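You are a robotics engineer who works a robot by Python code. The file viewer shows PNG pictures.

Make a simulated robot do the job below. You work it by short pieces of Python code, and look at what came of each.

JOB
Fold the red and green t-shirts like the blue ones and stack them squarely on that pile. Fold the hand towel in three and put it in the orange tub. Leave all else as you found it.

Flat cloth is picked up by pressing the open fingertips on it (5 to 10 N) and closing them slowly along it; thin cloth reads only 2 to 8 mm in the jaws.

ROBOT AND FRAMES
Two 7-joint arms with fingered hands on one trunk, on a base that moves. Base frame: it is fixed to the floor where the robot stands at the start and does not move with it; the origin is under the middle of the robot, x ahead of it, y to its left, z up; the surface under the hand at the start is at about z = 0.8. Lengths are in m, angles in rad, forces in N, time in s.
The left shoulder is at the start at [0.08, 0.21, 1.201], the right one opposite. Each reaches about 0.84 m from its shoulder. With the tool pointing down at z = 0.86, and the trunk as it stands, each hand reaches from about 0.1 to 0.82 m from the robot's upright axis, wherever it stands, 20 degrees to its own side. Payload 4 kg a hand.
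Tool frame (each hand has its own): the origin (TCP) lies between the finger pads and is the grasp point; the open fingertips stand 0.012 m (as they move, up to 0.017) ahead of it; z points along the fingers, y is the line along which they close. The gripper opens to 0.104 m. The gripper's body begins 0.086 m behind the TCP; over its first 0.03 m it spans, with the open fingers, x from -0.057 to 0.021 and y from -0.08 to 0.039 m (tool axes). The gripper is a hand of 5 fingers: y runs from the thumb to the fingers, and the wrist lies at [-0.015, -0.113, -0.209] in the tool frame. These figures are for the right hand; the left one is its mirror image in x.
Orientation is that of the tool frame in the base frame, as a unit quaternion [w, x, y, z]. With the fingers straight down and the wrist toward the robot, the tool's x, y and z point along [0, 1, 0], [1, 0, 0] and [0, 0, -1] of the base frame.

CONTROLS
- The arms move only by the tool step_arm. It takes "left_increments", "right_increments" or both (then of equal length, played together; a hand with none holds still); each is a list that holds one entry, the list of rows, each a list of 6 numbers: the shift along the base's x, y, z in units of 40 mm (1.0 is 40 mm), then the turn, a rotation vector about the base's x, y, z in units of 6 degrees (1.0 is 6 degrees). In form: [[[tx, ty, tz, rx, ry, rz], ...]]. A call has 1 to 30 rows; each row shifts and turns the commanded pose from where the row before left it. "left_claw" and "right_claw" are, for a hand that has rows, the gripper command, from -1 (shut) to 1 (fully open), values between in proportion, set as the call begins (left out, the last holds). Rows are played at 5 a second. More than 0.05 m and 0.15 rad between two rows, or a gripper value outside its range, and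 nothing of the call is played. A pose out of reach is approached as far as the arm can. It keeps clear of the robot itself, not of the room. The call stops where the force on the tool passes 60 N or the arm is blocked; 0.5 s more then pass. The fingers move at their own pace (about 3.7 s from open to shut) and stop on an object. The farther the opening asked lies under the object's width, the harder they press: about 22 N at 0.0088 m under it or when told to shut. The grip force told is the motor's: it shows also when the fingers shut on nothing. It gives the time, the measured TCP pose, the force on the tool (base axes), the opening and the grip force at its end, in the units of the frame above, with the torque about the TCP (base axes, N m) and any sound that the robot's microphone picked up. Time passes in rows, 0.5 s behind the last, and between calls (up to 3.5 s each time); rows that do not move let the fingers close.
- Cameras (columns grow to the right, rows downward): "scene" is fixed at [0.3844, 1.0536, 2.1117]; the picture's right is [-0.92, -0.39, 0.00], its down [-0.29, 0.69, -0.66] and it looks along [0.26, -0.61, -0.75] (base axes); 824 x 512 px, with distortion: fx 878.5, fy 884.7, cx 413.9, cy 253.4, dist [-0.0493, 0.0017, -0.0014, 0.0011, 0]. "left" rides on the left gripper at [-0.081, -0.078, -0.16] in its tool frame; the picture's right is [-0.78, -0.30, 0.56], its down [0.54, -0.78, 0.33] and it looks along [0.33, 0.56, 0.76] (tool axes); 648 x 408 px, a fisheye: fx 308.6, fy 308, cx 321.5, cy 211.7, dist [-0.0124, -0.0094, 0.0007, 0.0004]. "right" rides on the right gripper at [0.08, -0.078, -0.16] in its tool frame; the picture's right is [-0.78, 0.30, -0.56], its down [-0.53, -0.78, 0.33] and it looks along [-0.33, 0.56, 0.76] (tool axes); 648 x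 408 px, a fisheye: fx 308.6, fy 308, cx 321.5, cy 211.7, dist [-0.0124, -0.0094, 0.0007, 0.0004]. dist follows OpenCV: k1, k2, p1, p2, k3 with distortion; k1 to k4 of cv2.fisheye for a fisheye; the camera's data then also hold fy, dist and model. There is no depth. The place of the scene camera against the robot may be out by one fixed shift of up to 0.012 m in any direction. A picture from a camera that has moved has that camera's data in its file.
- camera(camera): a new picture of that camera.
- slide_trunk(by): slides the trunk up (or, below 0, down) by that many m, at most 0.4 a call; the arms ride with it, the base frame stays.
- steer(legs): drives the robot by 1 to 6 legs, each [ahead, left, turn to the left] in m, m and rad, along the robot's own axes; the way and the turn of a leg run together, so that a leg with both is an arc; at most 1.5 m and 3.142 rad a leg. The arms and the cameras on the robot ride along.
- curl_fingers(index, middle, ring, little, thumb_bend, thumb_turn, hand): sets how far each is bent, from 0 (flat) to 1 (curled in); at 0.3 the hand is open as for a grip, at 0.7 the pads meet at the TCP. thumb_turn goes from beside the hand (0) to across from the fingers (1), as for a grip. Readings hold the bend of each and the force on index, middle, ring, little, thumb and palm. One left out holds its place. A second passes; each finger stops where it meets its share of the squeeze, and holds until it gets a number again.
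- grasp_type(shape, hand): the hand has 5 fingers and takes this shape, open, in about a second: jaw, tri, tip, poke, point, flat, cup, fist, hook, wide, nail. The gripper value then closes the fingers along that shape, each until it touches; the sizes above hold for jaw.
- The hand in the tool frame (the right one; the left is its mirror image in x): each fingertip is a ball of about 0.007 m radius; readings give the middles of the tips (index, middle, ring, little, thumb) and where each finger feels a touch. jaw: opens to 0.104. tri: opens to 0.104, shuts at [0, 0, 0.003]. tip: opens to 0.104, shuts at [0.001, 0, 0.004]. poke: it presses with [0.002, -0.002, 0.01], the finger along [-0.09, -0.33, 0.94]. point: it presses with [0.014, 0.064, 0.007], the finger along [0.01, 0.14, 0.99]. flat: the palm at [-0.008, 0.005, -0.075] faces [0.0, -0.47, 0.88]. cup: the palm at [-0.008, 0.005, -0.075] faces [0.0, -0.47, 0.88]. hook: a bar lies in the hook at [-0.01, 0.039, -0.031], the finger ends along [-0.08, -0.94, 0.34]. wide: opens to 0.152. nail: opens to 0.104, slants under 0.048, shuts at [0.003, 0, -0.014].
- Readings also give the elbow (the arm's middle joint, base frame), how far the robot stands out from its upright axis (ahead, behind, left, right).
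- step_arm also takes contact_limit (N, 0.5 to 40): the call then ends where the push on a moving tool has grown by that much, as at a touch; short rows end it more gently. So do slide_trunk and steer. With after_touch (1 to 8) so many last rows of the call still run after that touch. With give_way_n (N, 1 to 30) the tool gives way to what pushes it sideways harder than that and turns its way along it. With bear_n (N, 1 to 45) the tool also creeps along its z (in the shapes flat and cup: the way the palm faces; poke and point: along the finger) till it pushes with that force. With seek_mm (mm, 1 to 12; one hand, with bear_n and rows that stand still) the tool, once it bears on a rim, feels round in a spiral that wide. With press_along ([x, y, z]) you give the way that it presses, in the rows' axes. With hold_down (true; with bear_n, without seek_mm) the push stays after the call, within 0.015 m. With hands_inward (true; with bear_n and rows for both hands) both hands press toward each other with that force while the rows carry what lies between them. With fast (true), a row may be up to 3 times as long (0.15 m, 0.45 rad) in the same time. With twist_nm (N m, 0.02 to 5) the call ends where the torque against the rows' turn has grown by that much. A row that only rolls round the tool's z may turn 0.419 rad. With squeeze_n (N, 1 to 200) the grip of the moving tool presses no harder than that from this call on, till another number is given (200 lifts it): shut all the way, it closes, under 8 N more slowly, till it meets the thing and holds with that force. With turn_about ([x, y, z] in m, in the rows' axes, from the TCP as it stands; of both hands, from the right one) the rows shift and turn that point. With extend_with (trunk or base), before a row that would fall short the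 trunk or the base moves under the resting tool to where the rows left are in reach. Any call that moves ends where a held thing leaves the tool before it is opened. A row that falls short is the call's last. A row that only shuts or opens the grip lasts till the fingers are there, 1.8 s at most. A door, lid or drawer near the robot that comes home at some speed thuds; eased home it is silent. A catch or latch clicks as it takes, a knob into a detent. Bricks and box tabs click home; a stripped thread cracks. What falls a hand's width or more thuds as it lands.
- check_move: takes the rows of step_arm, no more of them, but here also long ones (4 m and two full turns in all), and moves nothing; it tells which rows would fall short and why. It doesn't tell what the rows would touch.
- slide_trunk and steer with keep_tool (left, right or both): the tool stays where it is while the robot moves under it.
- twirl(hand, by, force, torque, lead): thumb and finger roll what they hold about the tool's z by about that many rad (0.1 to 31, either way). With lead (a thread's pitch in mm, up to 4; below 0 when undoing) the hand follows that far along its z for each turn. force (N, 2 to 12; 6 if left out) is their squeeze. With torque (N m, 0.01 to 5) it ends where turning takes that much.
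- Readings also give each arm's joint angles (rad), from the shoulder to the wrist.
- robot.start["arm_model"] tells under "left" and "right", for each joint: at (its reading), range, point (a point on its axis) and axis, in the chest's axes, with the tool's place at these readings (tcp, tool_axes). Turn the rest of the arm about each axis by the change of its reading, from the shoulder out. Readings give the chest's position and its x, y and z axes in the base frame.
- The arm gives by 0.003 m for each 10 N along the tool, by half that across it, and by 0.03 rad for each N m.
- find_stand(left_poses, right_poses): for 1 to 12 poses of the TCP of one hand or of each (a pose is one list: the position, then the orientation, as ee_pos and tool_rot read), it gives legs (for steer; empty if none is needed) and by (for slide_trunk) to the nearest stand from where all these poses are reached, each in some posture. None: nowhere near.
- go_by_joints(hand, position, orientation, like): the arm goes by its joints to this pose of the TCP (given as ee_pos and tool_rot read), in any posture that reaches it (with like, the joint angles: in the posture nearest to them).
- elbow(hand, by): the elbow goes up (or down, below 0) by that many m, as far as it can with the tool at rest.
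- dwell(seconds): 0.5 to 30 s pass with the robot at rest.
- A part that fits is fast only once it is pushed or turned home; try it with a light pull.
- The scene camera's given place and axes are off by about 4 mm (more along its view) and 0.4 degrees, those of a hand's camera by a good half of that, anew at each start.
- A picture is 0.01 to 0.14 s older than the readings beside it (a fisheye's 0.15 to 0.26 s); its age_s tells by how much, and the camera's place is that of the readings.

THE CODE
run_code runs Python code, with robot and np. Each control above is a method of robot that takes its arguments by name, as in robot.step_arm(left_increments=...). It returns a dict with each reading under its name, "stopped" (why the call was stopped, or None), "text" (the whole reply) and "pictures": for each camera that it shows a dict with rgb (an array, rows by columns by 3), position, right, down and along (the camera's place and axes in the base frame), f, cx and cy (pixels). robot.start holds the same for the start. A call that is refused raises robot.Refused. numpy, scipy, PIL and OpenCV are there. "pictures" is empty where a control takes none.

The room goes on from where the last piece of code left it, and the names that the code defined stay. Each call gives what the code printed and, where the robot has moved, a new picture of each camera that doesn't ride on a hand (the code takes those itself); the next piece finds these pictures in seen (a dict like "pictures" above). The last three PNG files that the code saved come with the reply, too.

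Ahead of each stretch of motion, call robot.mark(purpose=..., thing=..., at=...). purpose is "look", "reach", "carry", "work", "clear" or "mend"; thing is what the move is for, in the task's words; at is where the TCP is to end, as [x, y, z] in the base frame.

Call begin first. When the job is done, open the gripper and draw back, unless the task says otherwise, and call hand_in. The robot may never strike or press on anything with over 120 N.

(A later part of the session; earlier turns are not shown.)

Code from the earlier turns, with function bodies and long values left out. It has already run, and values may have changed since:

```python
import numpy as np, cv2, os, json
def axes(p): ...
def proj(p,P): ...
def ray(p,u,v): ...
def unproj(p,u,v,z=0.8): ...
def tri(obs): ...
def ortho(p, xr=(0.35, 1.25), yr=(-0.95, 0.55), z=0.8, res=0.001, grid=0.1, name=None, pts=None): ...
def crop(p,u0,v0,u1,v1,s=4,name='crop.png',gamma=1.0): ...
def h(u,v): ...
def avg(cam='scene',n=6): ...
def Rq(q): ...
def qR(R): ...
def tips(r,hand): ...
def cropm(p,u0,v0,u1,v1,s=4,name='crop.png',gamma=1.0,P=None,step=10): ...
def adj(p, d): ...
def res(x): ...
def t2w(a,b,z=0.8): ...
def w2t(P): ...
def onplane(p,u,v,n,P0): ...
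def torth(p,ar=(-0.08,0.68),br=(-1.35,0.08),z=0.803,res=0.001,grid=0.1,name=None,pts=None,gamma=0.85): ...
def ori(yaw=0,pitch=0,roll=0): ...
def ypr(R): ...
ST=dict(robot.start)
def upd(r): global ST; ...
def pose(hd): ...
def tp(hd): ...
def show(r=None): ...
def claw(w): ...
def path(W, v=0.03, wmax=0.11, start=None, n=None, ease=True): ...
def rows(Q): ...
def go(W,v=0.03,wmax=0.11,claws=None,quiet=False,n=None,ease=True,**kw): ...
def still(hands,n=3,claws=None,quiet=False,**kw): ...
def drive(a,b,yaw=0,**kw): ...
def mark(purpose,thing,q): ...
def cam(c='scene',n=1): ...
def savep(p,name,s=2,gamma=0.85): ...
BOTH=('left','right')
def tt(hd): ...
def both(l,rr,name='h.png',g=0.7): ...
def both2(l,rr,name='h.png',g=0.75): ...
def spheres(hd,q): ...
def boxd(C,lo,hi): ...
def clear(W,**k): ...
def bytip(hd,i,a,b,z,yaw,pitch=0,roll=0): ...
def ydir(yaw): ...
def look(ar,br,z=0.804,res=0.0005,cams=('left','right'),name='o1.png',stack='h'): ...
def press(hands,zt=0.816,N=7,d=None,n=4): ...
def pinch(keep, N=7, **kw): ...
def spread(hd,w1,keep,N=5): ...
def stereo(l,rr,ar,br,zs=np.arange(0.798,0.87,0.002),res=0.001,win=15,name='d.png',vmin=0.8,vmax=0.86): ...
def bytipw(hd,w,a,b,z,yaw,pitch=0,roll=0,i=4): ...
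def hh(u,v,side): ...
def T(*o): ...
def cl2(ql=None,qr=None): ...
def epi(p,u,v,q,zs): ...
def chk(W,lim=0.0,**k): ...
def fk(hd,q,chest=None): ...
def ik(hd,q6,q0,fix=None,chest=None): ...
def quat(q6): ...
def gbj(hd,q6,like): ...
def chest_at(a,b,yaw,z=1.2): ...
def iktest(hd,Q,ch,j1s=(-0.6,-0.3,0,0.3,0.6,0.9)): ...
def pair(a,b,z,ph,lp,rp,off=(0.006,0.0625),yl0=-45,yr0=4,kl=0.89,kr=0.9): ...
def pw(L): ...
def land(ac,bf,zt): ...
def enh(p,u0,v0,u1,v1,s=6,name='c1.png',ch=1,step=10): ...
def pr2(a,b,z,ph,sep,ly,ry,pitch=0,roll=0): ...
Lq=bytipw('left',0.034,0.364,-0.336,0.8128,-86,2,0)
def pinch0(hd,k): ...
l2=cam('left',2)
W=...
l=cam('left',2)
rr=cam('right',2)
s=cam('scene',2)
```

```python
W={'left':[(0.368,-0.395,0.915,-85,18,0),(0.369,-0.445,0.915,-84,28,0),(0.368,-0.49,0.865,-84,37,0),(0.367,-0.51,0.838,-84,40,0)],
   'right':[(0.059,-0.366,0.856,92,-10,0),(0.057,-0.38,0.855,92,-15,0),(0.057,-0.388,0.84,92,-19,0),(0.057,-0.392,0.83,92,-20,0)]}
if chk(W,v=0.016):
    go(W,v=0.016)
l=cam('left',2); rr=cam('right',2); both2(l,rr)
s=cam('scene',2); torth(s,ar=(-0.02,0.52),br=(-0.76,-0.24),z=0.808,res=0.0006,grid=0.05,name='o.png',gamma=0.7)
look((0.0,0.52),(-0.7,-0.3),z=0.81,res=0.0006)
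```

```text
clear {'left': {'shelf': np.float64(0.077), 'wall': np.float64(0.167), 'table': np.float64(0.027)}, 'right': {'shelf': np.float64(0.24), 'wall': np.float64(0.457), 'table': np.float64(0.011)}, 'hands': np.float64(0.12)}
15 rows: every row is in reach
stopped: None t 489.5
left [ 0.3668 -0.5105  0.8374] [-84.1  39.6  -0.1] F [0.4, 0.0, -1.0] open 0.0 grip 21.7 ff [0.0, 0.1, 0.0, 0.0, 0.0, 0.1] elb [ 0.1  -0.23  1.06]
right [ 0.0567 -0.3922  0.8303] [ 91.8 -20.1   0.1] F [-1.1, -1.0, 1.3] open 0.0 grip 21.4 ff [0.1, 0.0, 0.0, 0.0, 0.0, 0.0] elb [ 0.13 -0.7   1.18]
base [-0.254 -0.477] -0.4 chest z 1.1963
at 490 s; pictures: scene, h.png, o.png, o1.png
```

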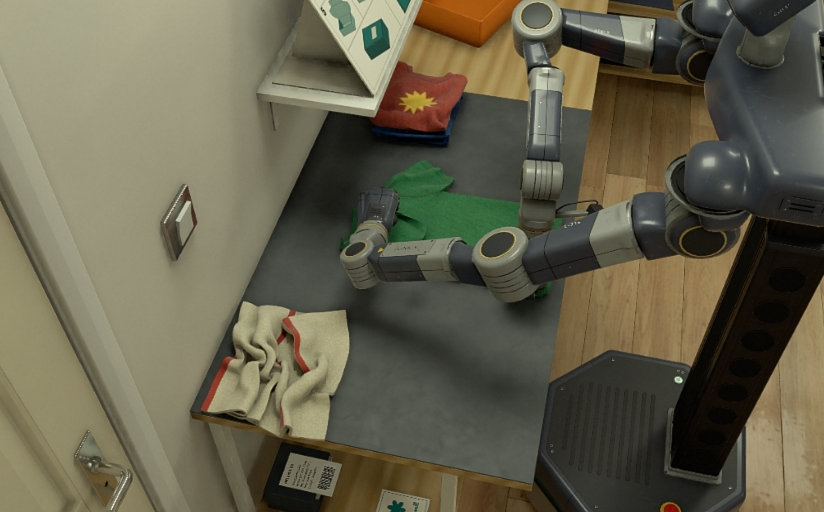

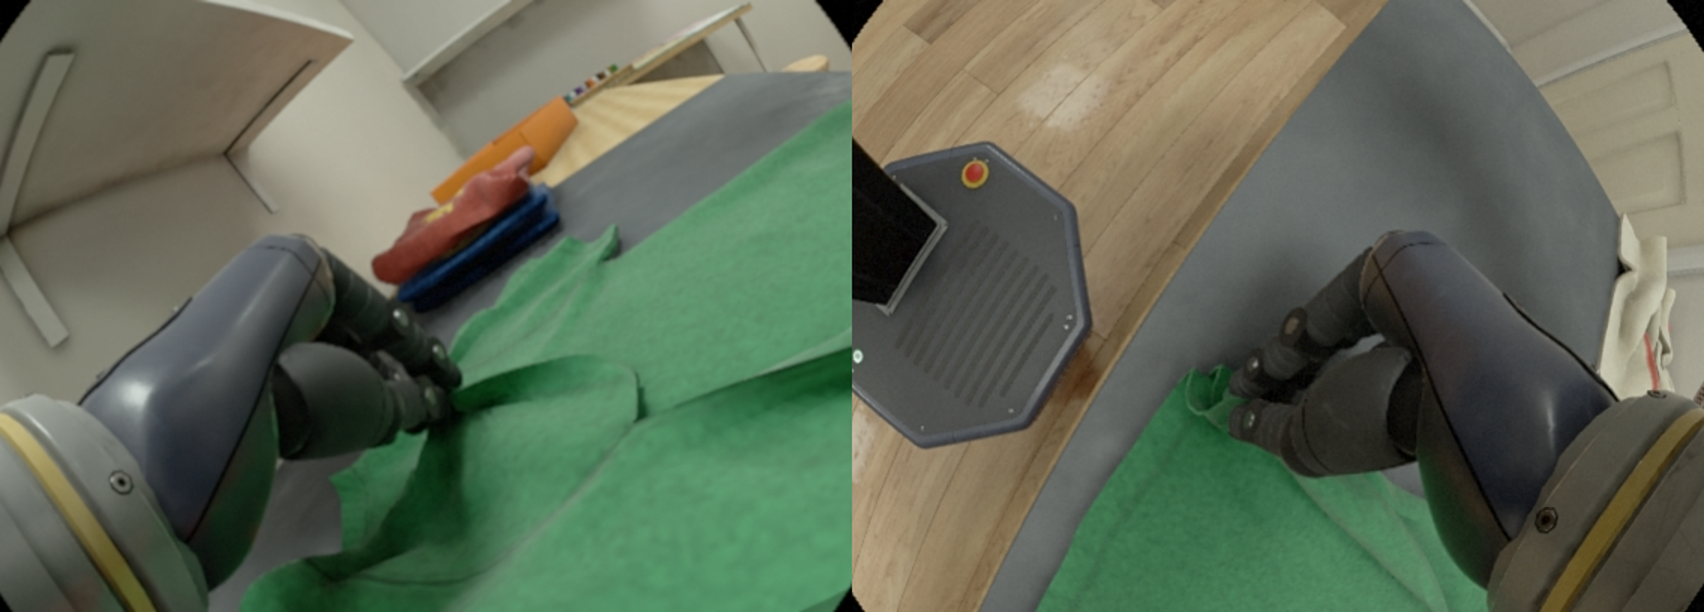

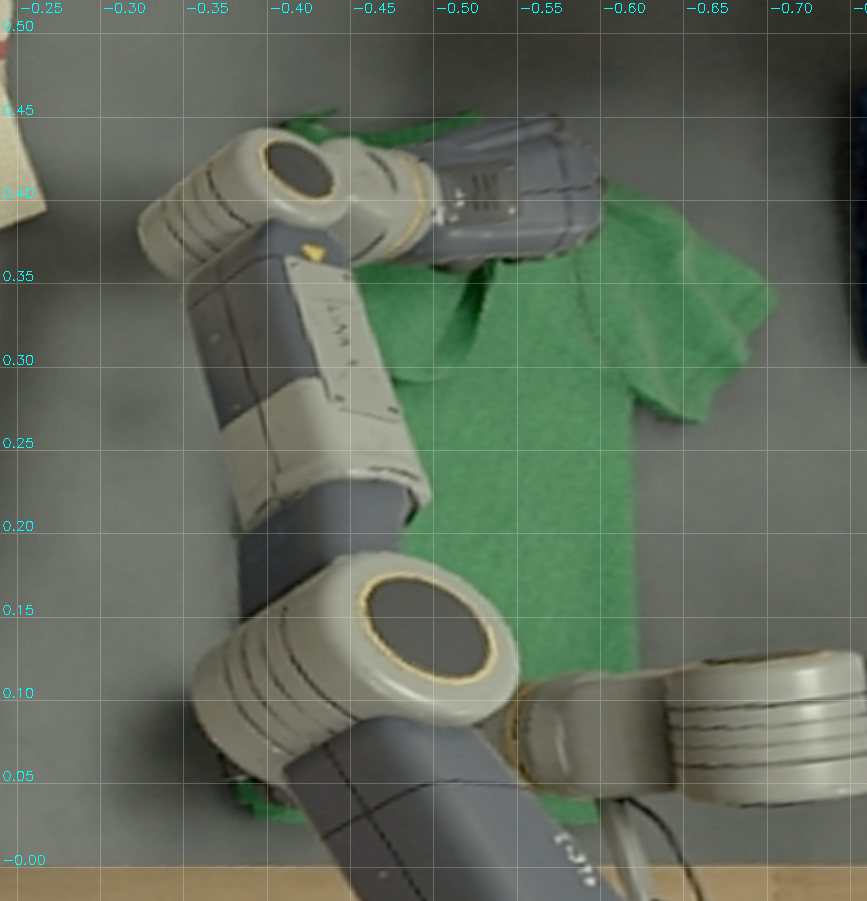

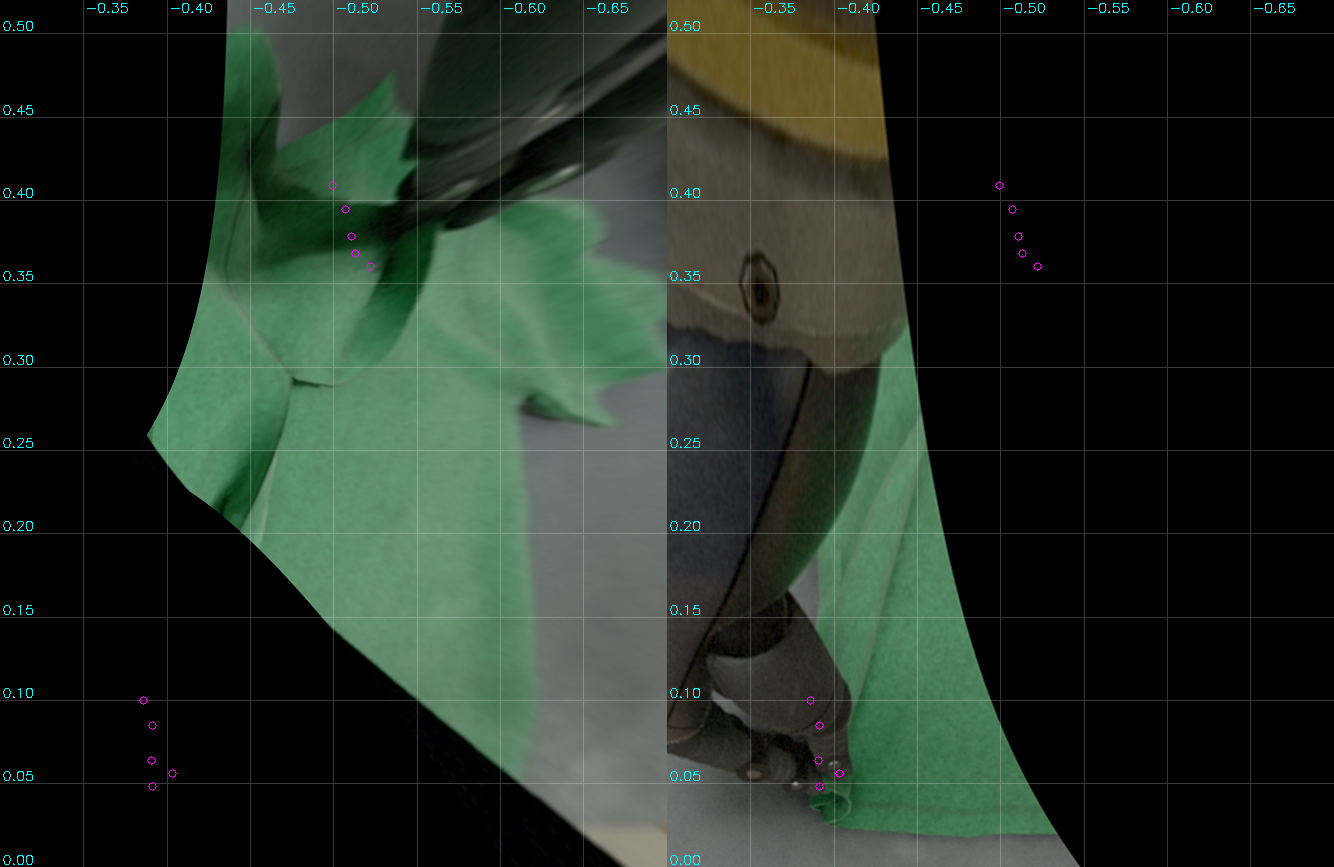

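```python
W1={'left':[bytipw('left',0.036,0.367,-0.512,0.826,-84,40,0)],'right':[bytipw('right',0.036,0.057,-0.392,0.823,92,-20,0,i=0)]}
W2={'left':[bytipw('left',0.036,0.367,-0.545,0.826,-84,40,0)],'right':[bytipw('right',0.036,0.055,-0.432,0.821,92,-20,0,i=0)]}
print(W1,W2)
go(W1,n=5,claws={'left':claw(0.036),'right':claw(0.036)},quiet=True)
go(W2,n=5)
l=cam('left',2); rr=cam('right',2); both2(l,rr)
look((0.0,0.52),(-0.7,-0.3),z=0.81,res=0.0006)
```

```text
{'left': [(np.float64(0.36880026740770483), np.float64(-0.5291284002319615), np.float64(0.8443678235715204), -84, 40, 0)], 'right': [(np.float64(0.05777212466455528), np.float64(-0.4141107574601926), np.float64(0.8353092740662853), 92, -20, 0)]} {'left': [(np.float64(0.3688002674077048), np.float64(-0.5621284002319614), np.float64(0.8443678235715204), -84, 40, 0)], 'right': [(np.float64(0.05577212466455527), np.float64(-0.4541107574601925), np.float64(0.8333092740662853), 92, -20, 0)]}
stopped: None t 492.5
left [ 0.368  -0.5619  0.8441] [-83.6  40.1  -0.3] F [0.5, -1.1, -0.3] open 0.0338 grip 0.0 ff [0.0, 0.0, 0.0, 0.1, 0.0, 0.0] elb [ 0.1  -0.26  1.06]
right [ 0.0561 -0.454   0.8331] [ 91.8 -19.9  -0.2] F [-0.7, 0.5, -0.6] open 0.0369 grip 0.0 ff [0.1, 0.0, 0.0, 0.0, 0.0, 0.0] elb [ 0.12 -0.76  1.2 ]
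base [-0.254 -0.477] -0.4 chest z 1.195
at 493 s; pictures: scene, h.png, o1.png
```

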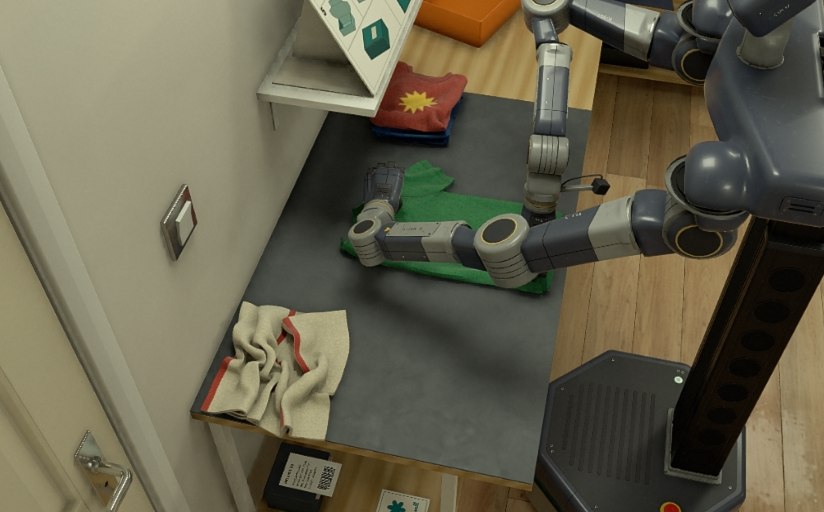

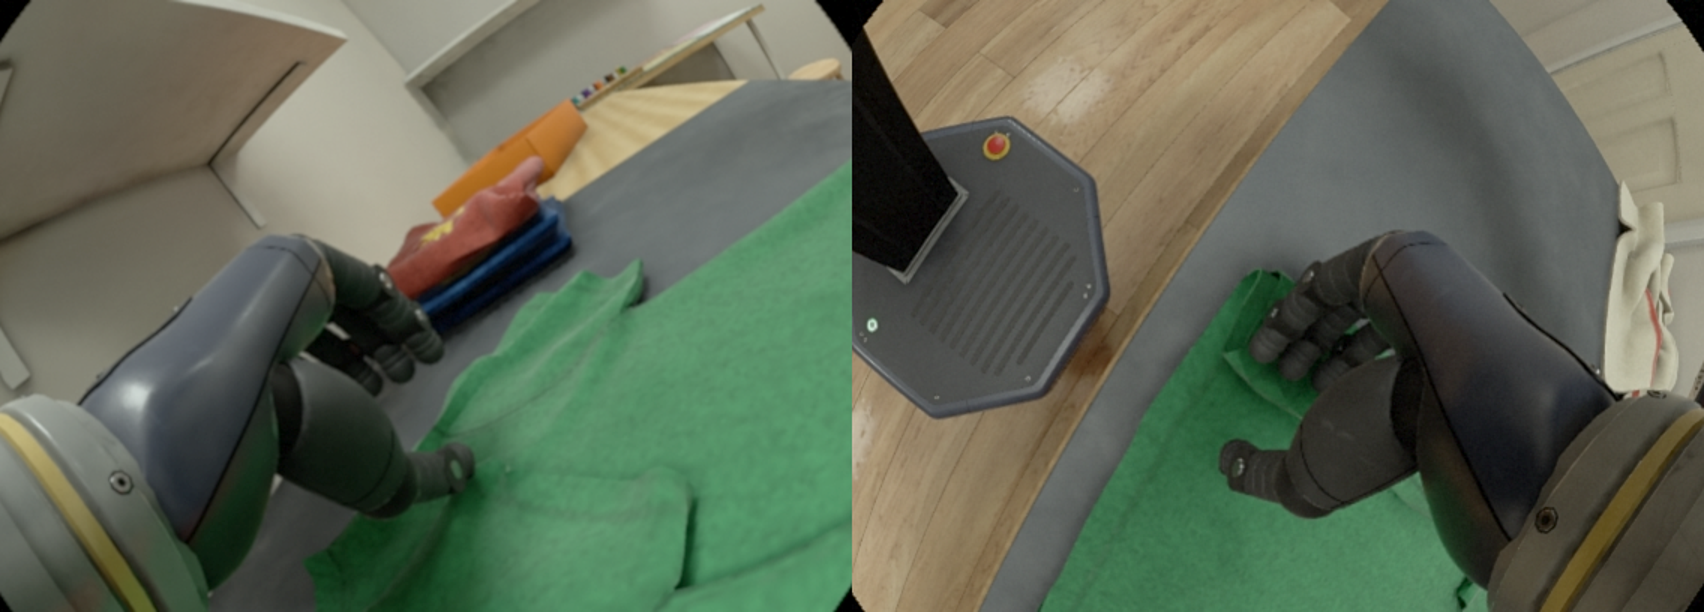

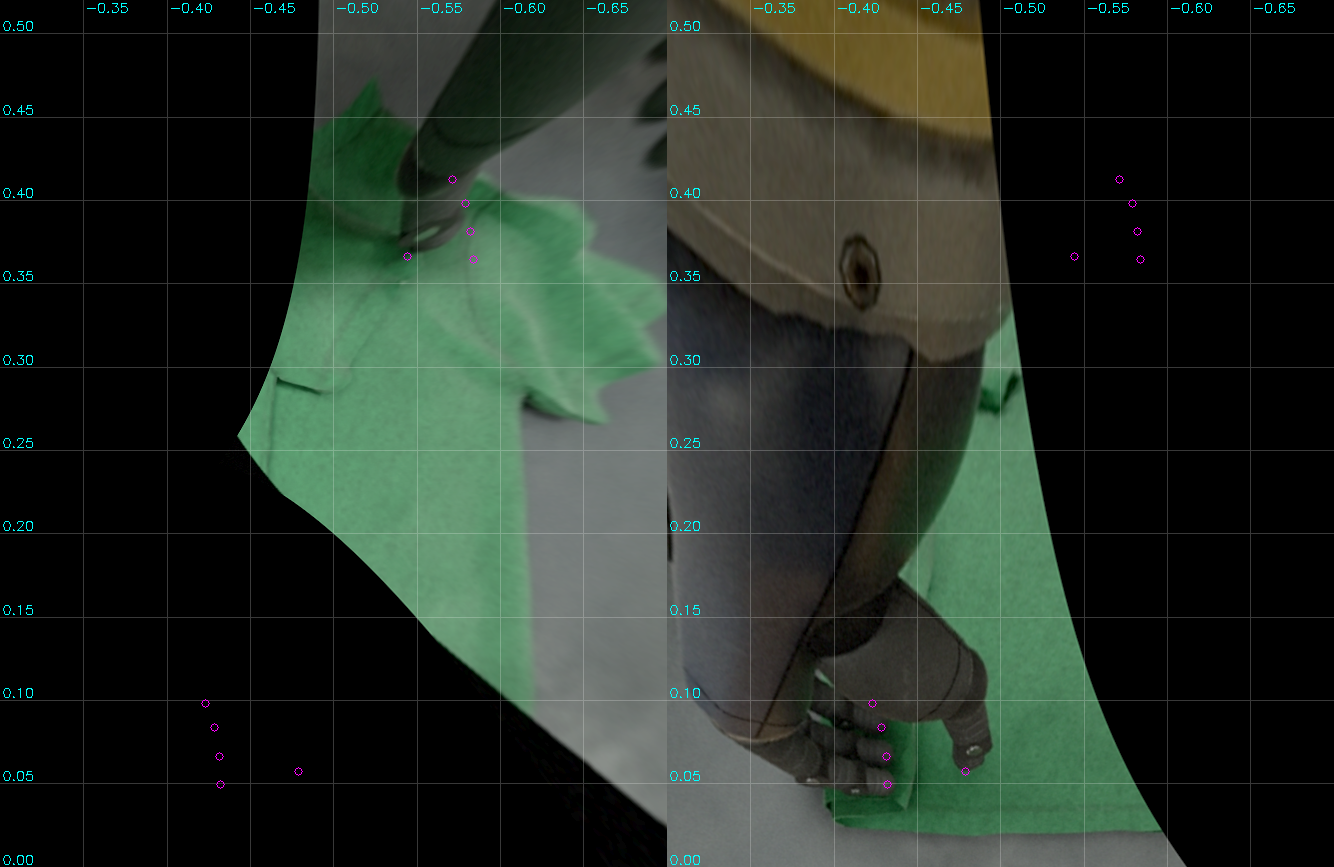

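```python
W={'left':[(0.358,-0.555,0.885,-83,37,0),(0.28,-0.46,0.915,-82,24,0),(0.16,-0.44,0.915,-85,12,0),(0.07,-0.52,0.90,-90,4,0),(0.042,-0.597,0.868,-92,0,0)],
   'right':[(0.056,-0.475,0.872,91,-17,0),(0.065,-0.62,0.905,87,-6,0),(0.18,-0.70,0.915,82,2,0),(0.29,-0.695,0.895,80,3,0),(0.338,-0.685,0.862,80,0,0)]}
if chk(W,v=0.035):
    mark('reach','green t-shirt',(0.342,-0.683,0.813))
    go(W,v=0.035,claws={'left':claw(0.025),'right':claw(0.03)})
print(ST['right_joint angles'],ST['left_joint angles'])
l=cam('left',2); rr=cam('right',2); both2(l,rr)
s=cam('scene',2); torth(s,ar=(-0.02,0.52),br=(-0.76,-0.24),z=0.808,res=0.0006,grid=0.05,name='o.png',gamma=0.7)
look((-0.02,0.52),(-0.76,-0.34),z=0.807,res=0.0006)
```

```text
clear {'left': {'shelf': np.float64(0.074), 'wall': np.float64(0.173), 'table': np.float64(0.033)}, 'right': {'shelf': np.float64(-0.012), 'wall': np.float64(0.197), 'table': np.float64(0.014)}, 'hands': np.float64(0.114)}
18 rows: every row is in reach
[0.168, 1.545, -2.039, 1.817, 1.379, -0.829, 0.103] [-0.023, 1.115, -1.623, 0.192, -0.099, 1.159, 1.168]
at 493 s; pictures: scene, h.png, o.png, o1.png
```

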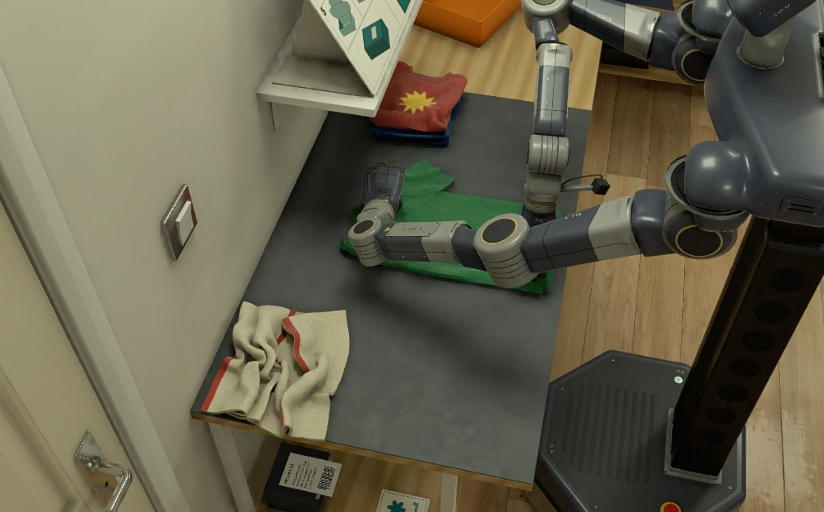

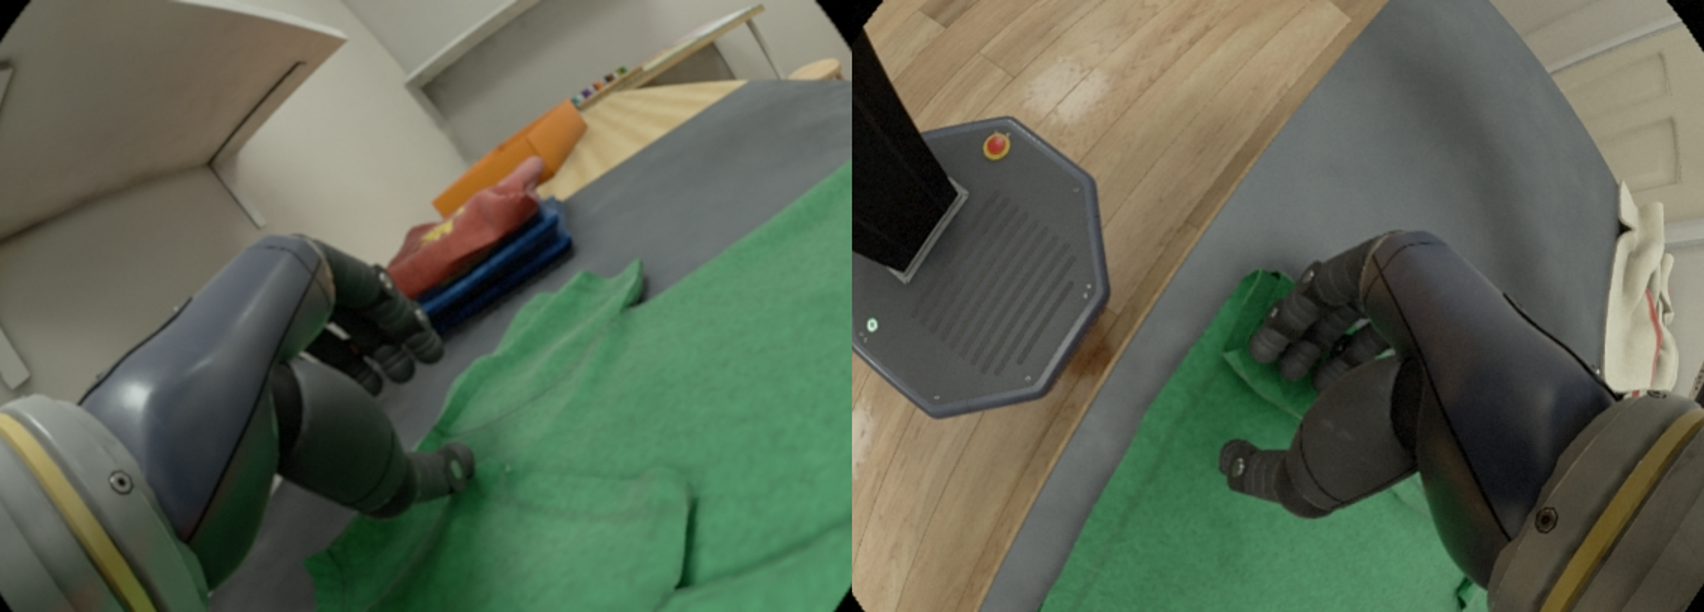

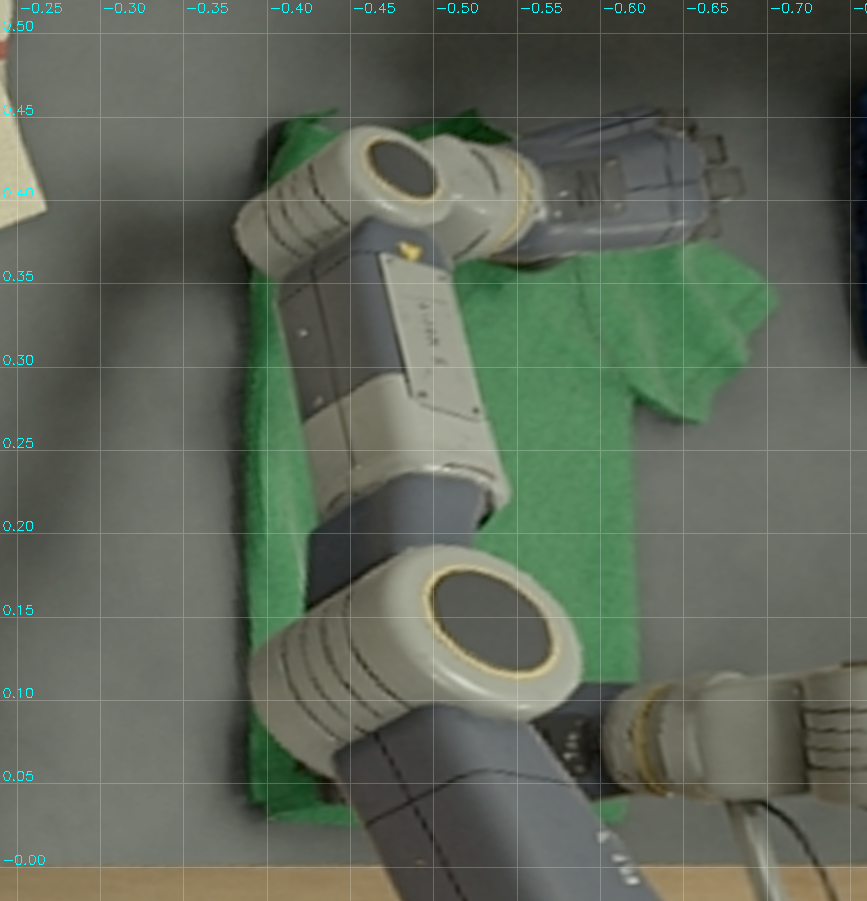

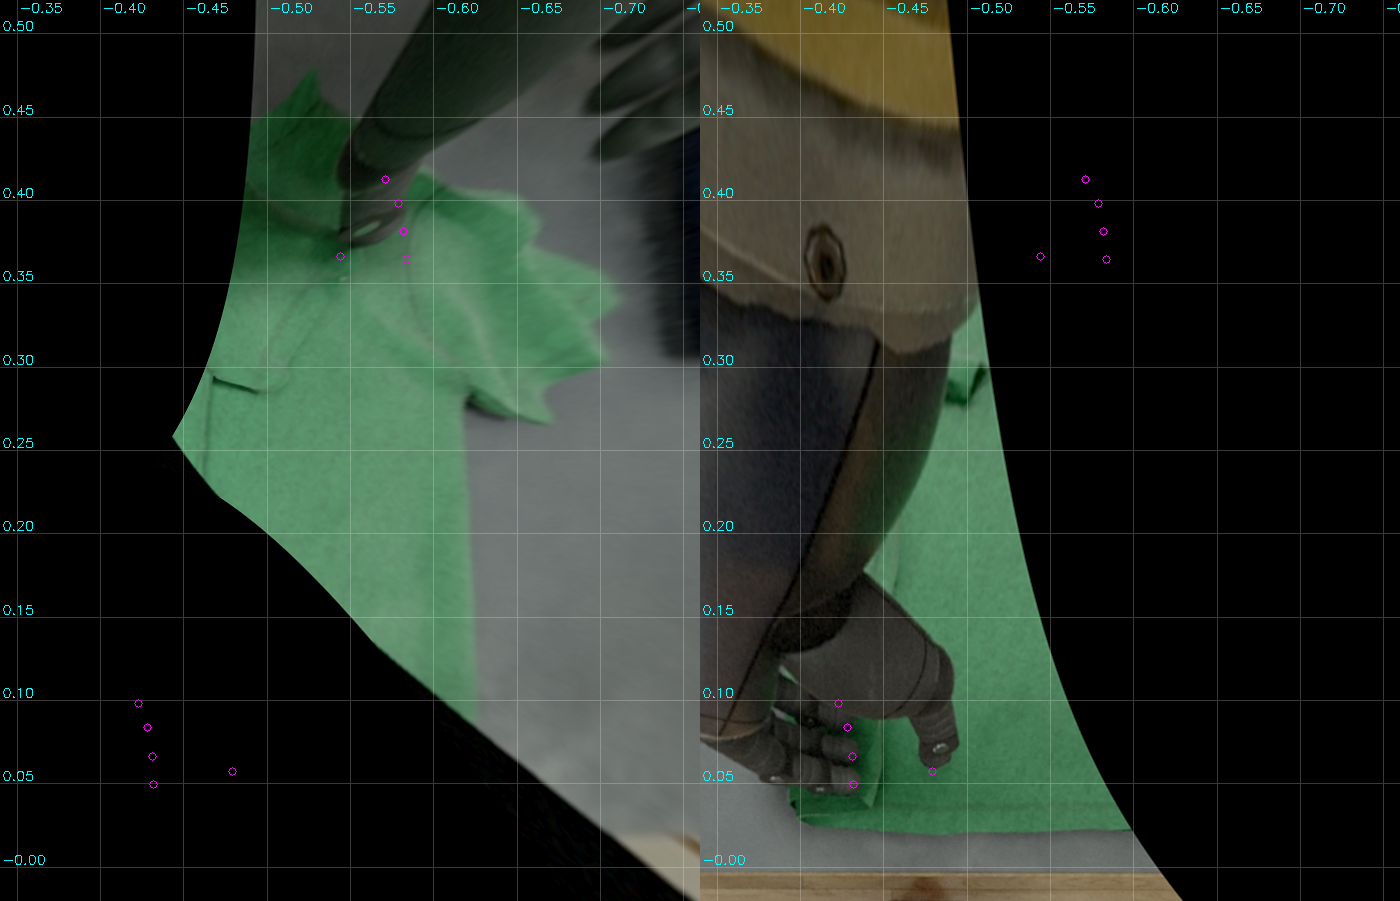

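```python
W={'left':[(0.358,-0.555,0.885,-83,37,0),(0.28,-0.46,0.915,-82,24,0),(0.16,-0.44,0.915,-85,12,0),(0.07,-0.52,0.90,-90,4,0),(0.042,-0.597,0.862,-92,0,0)],
   'right':[(0.056,-0.475,0.872,91,-17,0),(0.065,-0.62,0.90,85,-6,0),(0.18,-0.69,0.90,78,2,-3),(0.29,-0.688,0.875,75,3,-6),(0.338,-0.685,0.85,75,0,-6)]}
if chk(W,v=0.035):
    mark('reach','green t-shirt',(0.342,-0.683,0.813))
    go(W,v=0.035,claws={'left':claw(0.025),'right':claw(0.03)})
    print(ST['right_joint angles'],ST['left_joint angles'])
    l=cam('left',2); rr=cam('right',2); both2(l,rr)
    s=cam('scene',2); torth(s,ar=(-0.02,0.52),br=(-0.76,-0.24),z=0.808,res=0.0006,grid=0.05,name='o.png',gamma=0.7)
    look((-0.02,0.52),(-0.76,-0.34),z=0.807,res=0.0006)
```

```text
clear {'left': {'shelf': np.float64(0.074), 'wall': np.float64(0.173), 'table': np.float64(0.033)}, 'right': {'shelf': np.float64(0.021), 'wall': np.float64(0.201), 'table': np.float64(0.014)}, 'hands': np.float64(0.115)}
18 rows: every row is in reach
stopped: None t 499.3
left [ 0.0422 -0.5971  0.8622] [-92.4   0.1   0.1] F [1.0, -0.3, -0.1] open 0.0236 grip 0.1 ff [0.0, 0.0, 0.1, 0.1, 0.0, 0.1] elb [-0.04 -0.24  0.93]
right [ 0.3384 -0.6851  0.8507] [75.1  0.2 -6.2] F [-0.8, 0.1, 1.5] open 0.0301 grip 0.1 ff [0.0, 0.0, 0.0, 0.0, 0.1, 0.0] elb [ 0.03 -0.9   1.13]
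base [-0.254 -0.477] -0.4 chest z 1.1946
[0.74, 1.349, -1.723, 1.031, 2.051, -0.953, -1.293] [0.086, 0.492, -1.066, 1.815, -2.393, 1.429, 2.724]
at 499 s; pictures: scene, h.png, o.png, o1.png
```

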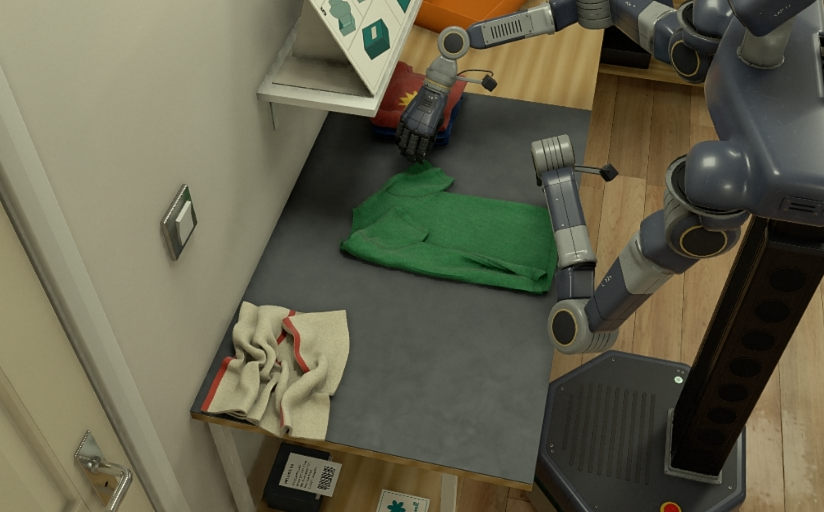

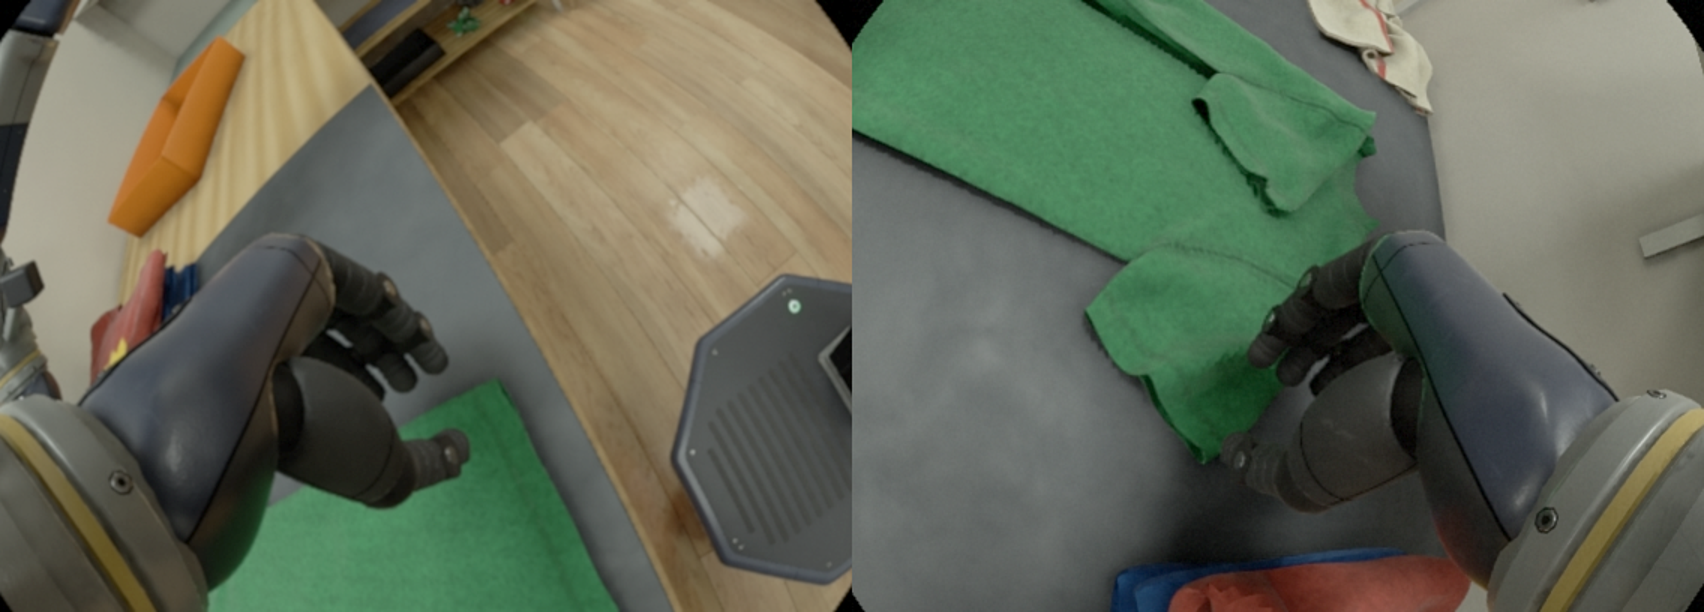

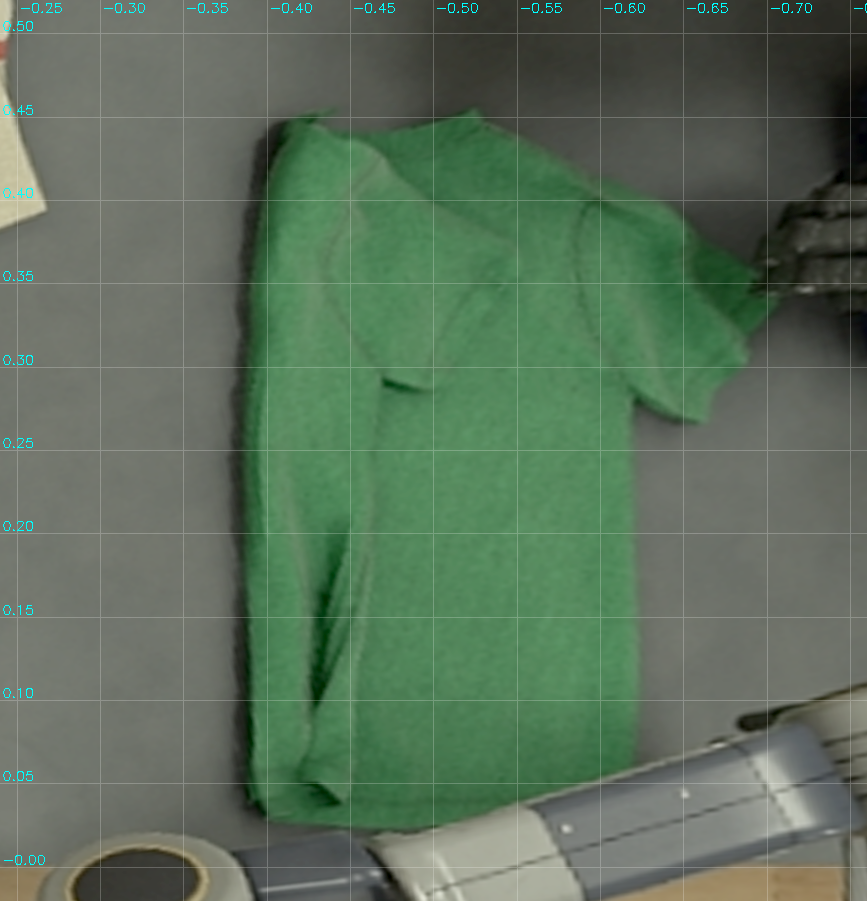

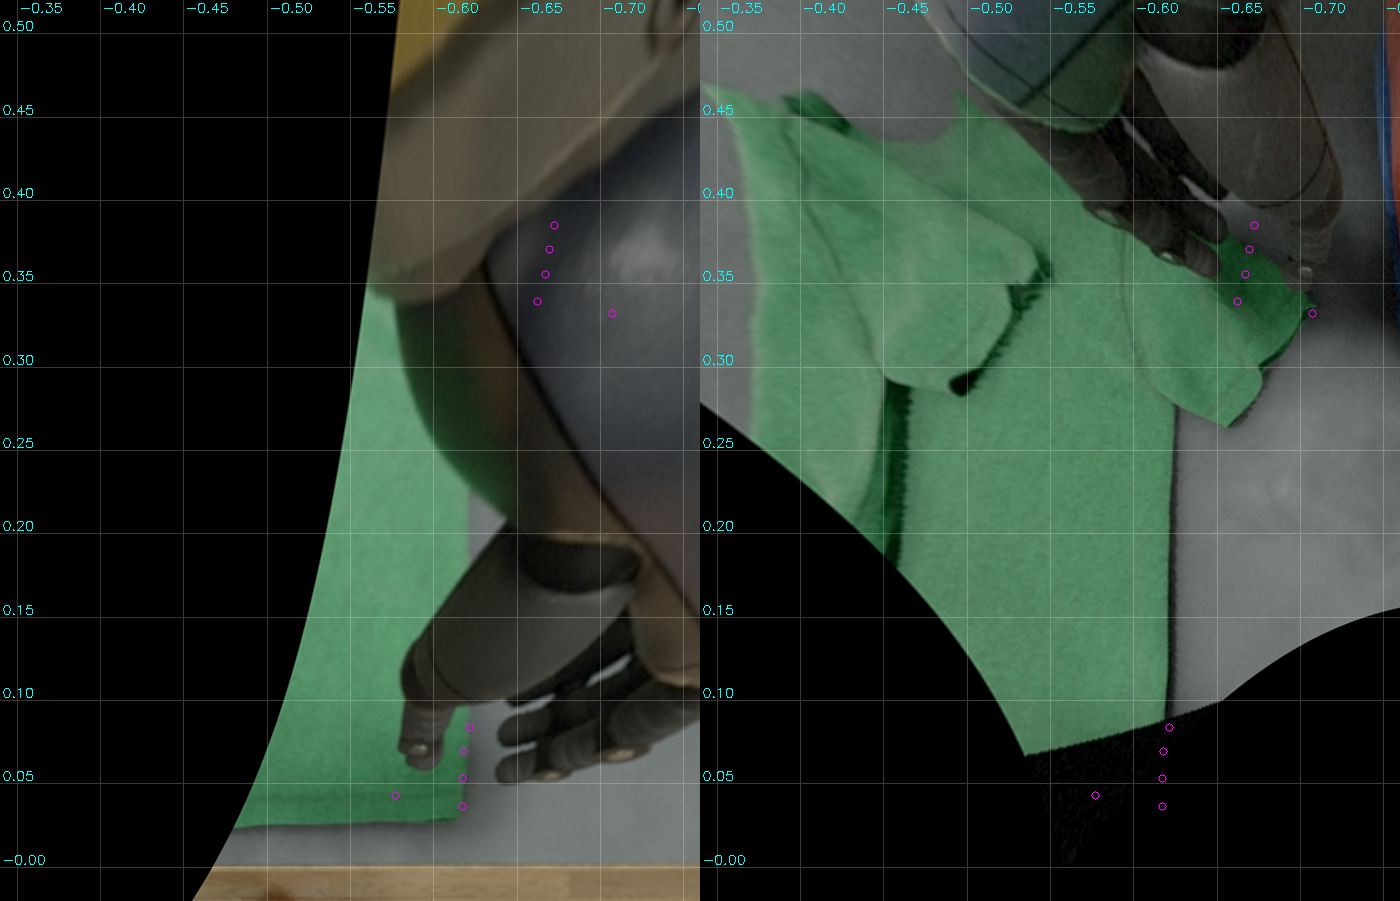

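```python
r=press(BOTH,{'left':0.813,'right':0.814},N=6,d={'right':(0.003,0.002),'left':(0.002,0.0)}); show(r)
mark('work','green t-shirt',(0.345,-0.465,0.84))
pinch({'left':-1,'right':1},N=6)
l=cam('left',2); rr=cam('right',2); both2(l,rr)
W={'right':[(0.346,-0.662,0.85,76,6,-6),(0.348,-0.61,0.895,78,22,-5),(0.35,-0.55,0.905,80,32,-3),(0.349,-0.49,0.868,82,39,-1),(0.348,-0.467,0.842,82,40,0)],
   'left':[(0.044,-0.583,0.832,-92,-3,0),(0.043,-0.578,0.852,-92,-9,0),(0.041,-0.568,0.852,-92,-15,0),(0.041,-0.561,0.84,-92,-19,0),(0.041,-0.558,0.83,-92,-20,0)]}
print(chk(W,v=0.016))
```

```text
stopped: None t 500.9
left [ 0.0451 -0.5973  0.8133] [-92.3   0.1   0.4] F [0.4, -0.7, 5.2] open 0.0242 grip 0.0 ff [0.0, 0.0, 0.0, 0.0, 0.0, 0.0] elb [-0.07 -0.24  0.91]
right [ 0.3404 -0.6827  0.8196] [75.1  0.2 -6.1] F [-1.6, -1.2, -0.4] open 0.0301 grip 0.0 ff [0.1, 0.1, 0.0, 0.0, 0.1, 0.1] elb [ 0.03 -0.89  1.11]
base [-0.254 -0.477] -0.4 chest z 1.1945
stopped: None t 503.0
left [ 0.0453 -0.5851  0.8138] [-92.2   0.2   0.6] F [0.7, -0.9, 5.7] open 0.0 grip 22.1 ff [0.1, 0.0, 0.0, 0.0, 0.0, 0.1] elb [-0.08 -0.23  0.91]
right [ 0.3452 -0.668   0.8141] [75.1  0.2 -6.2] F [-2.4, 0.5, 3.9] open 0.0 grip 22.1 ff [0.1, 0.0, 0.1, 0.0, 0.1, 0.0] elb [ 0.04 -0.88  1.11]
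base [-0.254 -0.477] -0.4 chest z 1.1946
clear {'right': {'shelf': np.float64(0.021), 'wall': np.float64(0.193), 'table': np.float64(0.001)}, 'left': {'shelf': np.float64(0.255), 'wall': np.float64(0.472), 'table': np.float64(-0.001)}, 'hands': np.float64(0.114)}
20 rows: every row is in reach
True
at 504 s; pictures: scene, h.png
```

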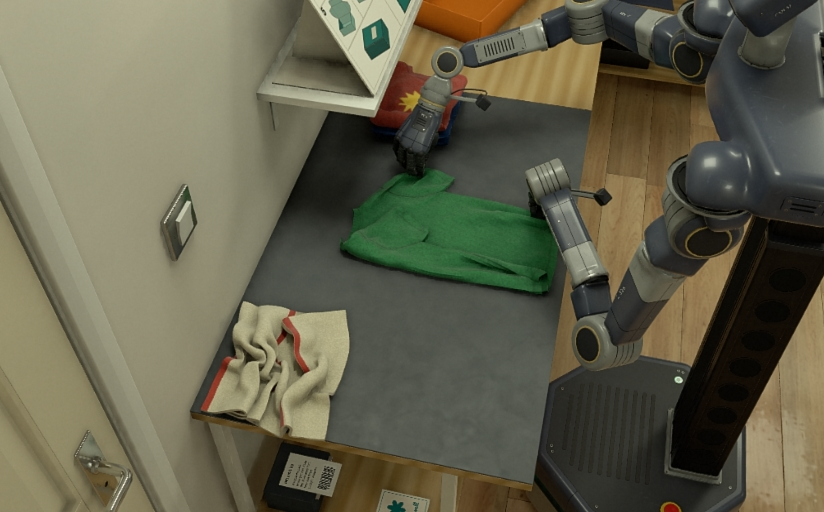

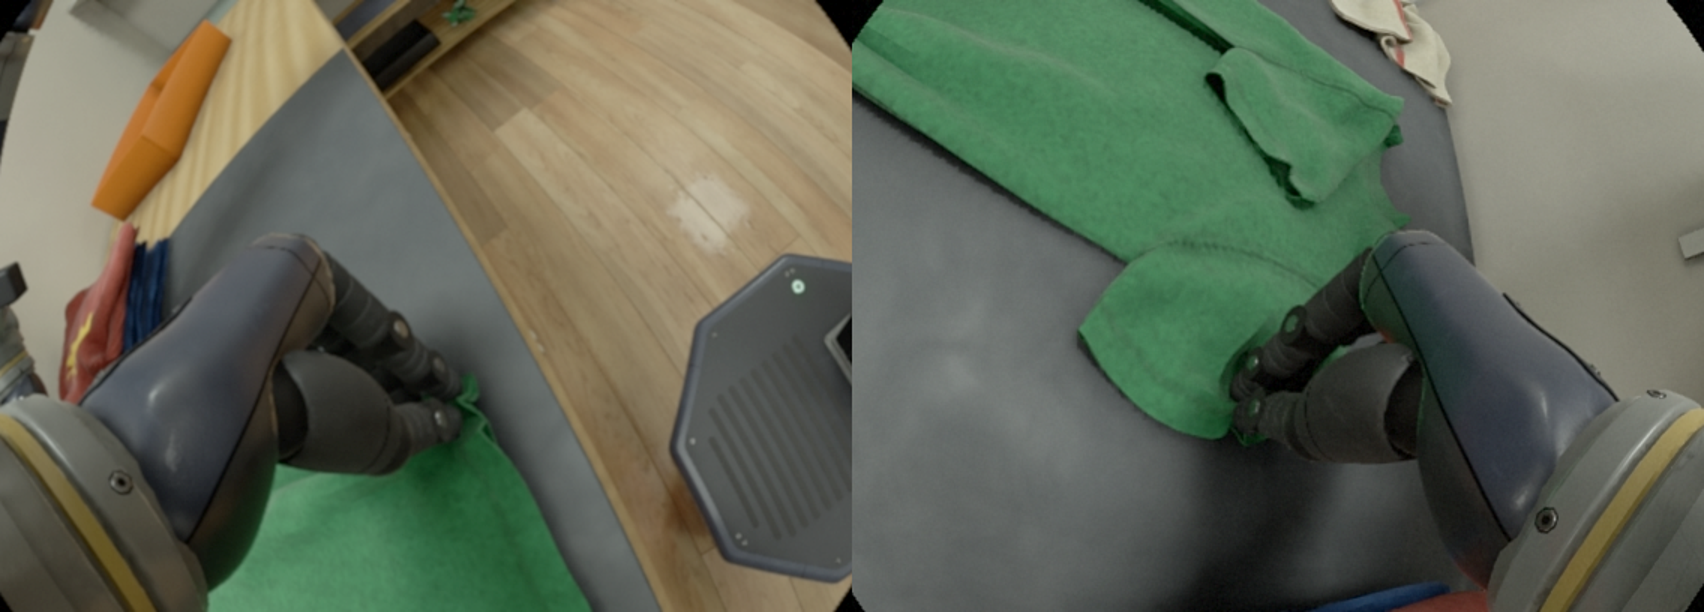

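```python
go(W,v=0.016)
print(ST['right_joint angles'],ST['left_joint angles'])
l=cam('left',2); rr=cam('right',2); both2(l,rr)
s=cam('scene',2); torth(s,ar=(-0.02,0.52),br=(-0.76,-0.24),z=0.808,res=0.0006,grid=0.05,name='o.png',gamma=0.7)
look((-0.02,0.52),(-0.7,-0.34),z=0.81,res=0.0006)
```

```text
stopped: None t 508.2
left [ 0.041  -0.5567  0.828 ] [-92.1 -20.2  -0.4] F [-0.3, 1.6, 0.0] open 0.0 grip 21.5 ff [0.0, 0.0, 0.0, 0.0, 0.1, 0.0] elb [-0.01 -0.26  0.94]
right [ 0.3479 -0.4672  0.84  ] [81.9 39.9  0.2] F [0.4, 1.0, 1.4] open 0.0 grip 22.2 ff [0.1, 0.1, 0.1, 0.1, 0.0, 0.0] elb [ 0.06 -0.77  1.02]
base [-0.254 -0.477] -0.4 chest z 1.1959
[0.262, 0.969, -1.178, 0.513, 2.409, -1.147, -1.85] [-0.028, 0.597, -1.114, 1.7, -2.48, 1.651, 2.848]
at 508 s; pictures: scene, h.png, o.png, o1.png
```

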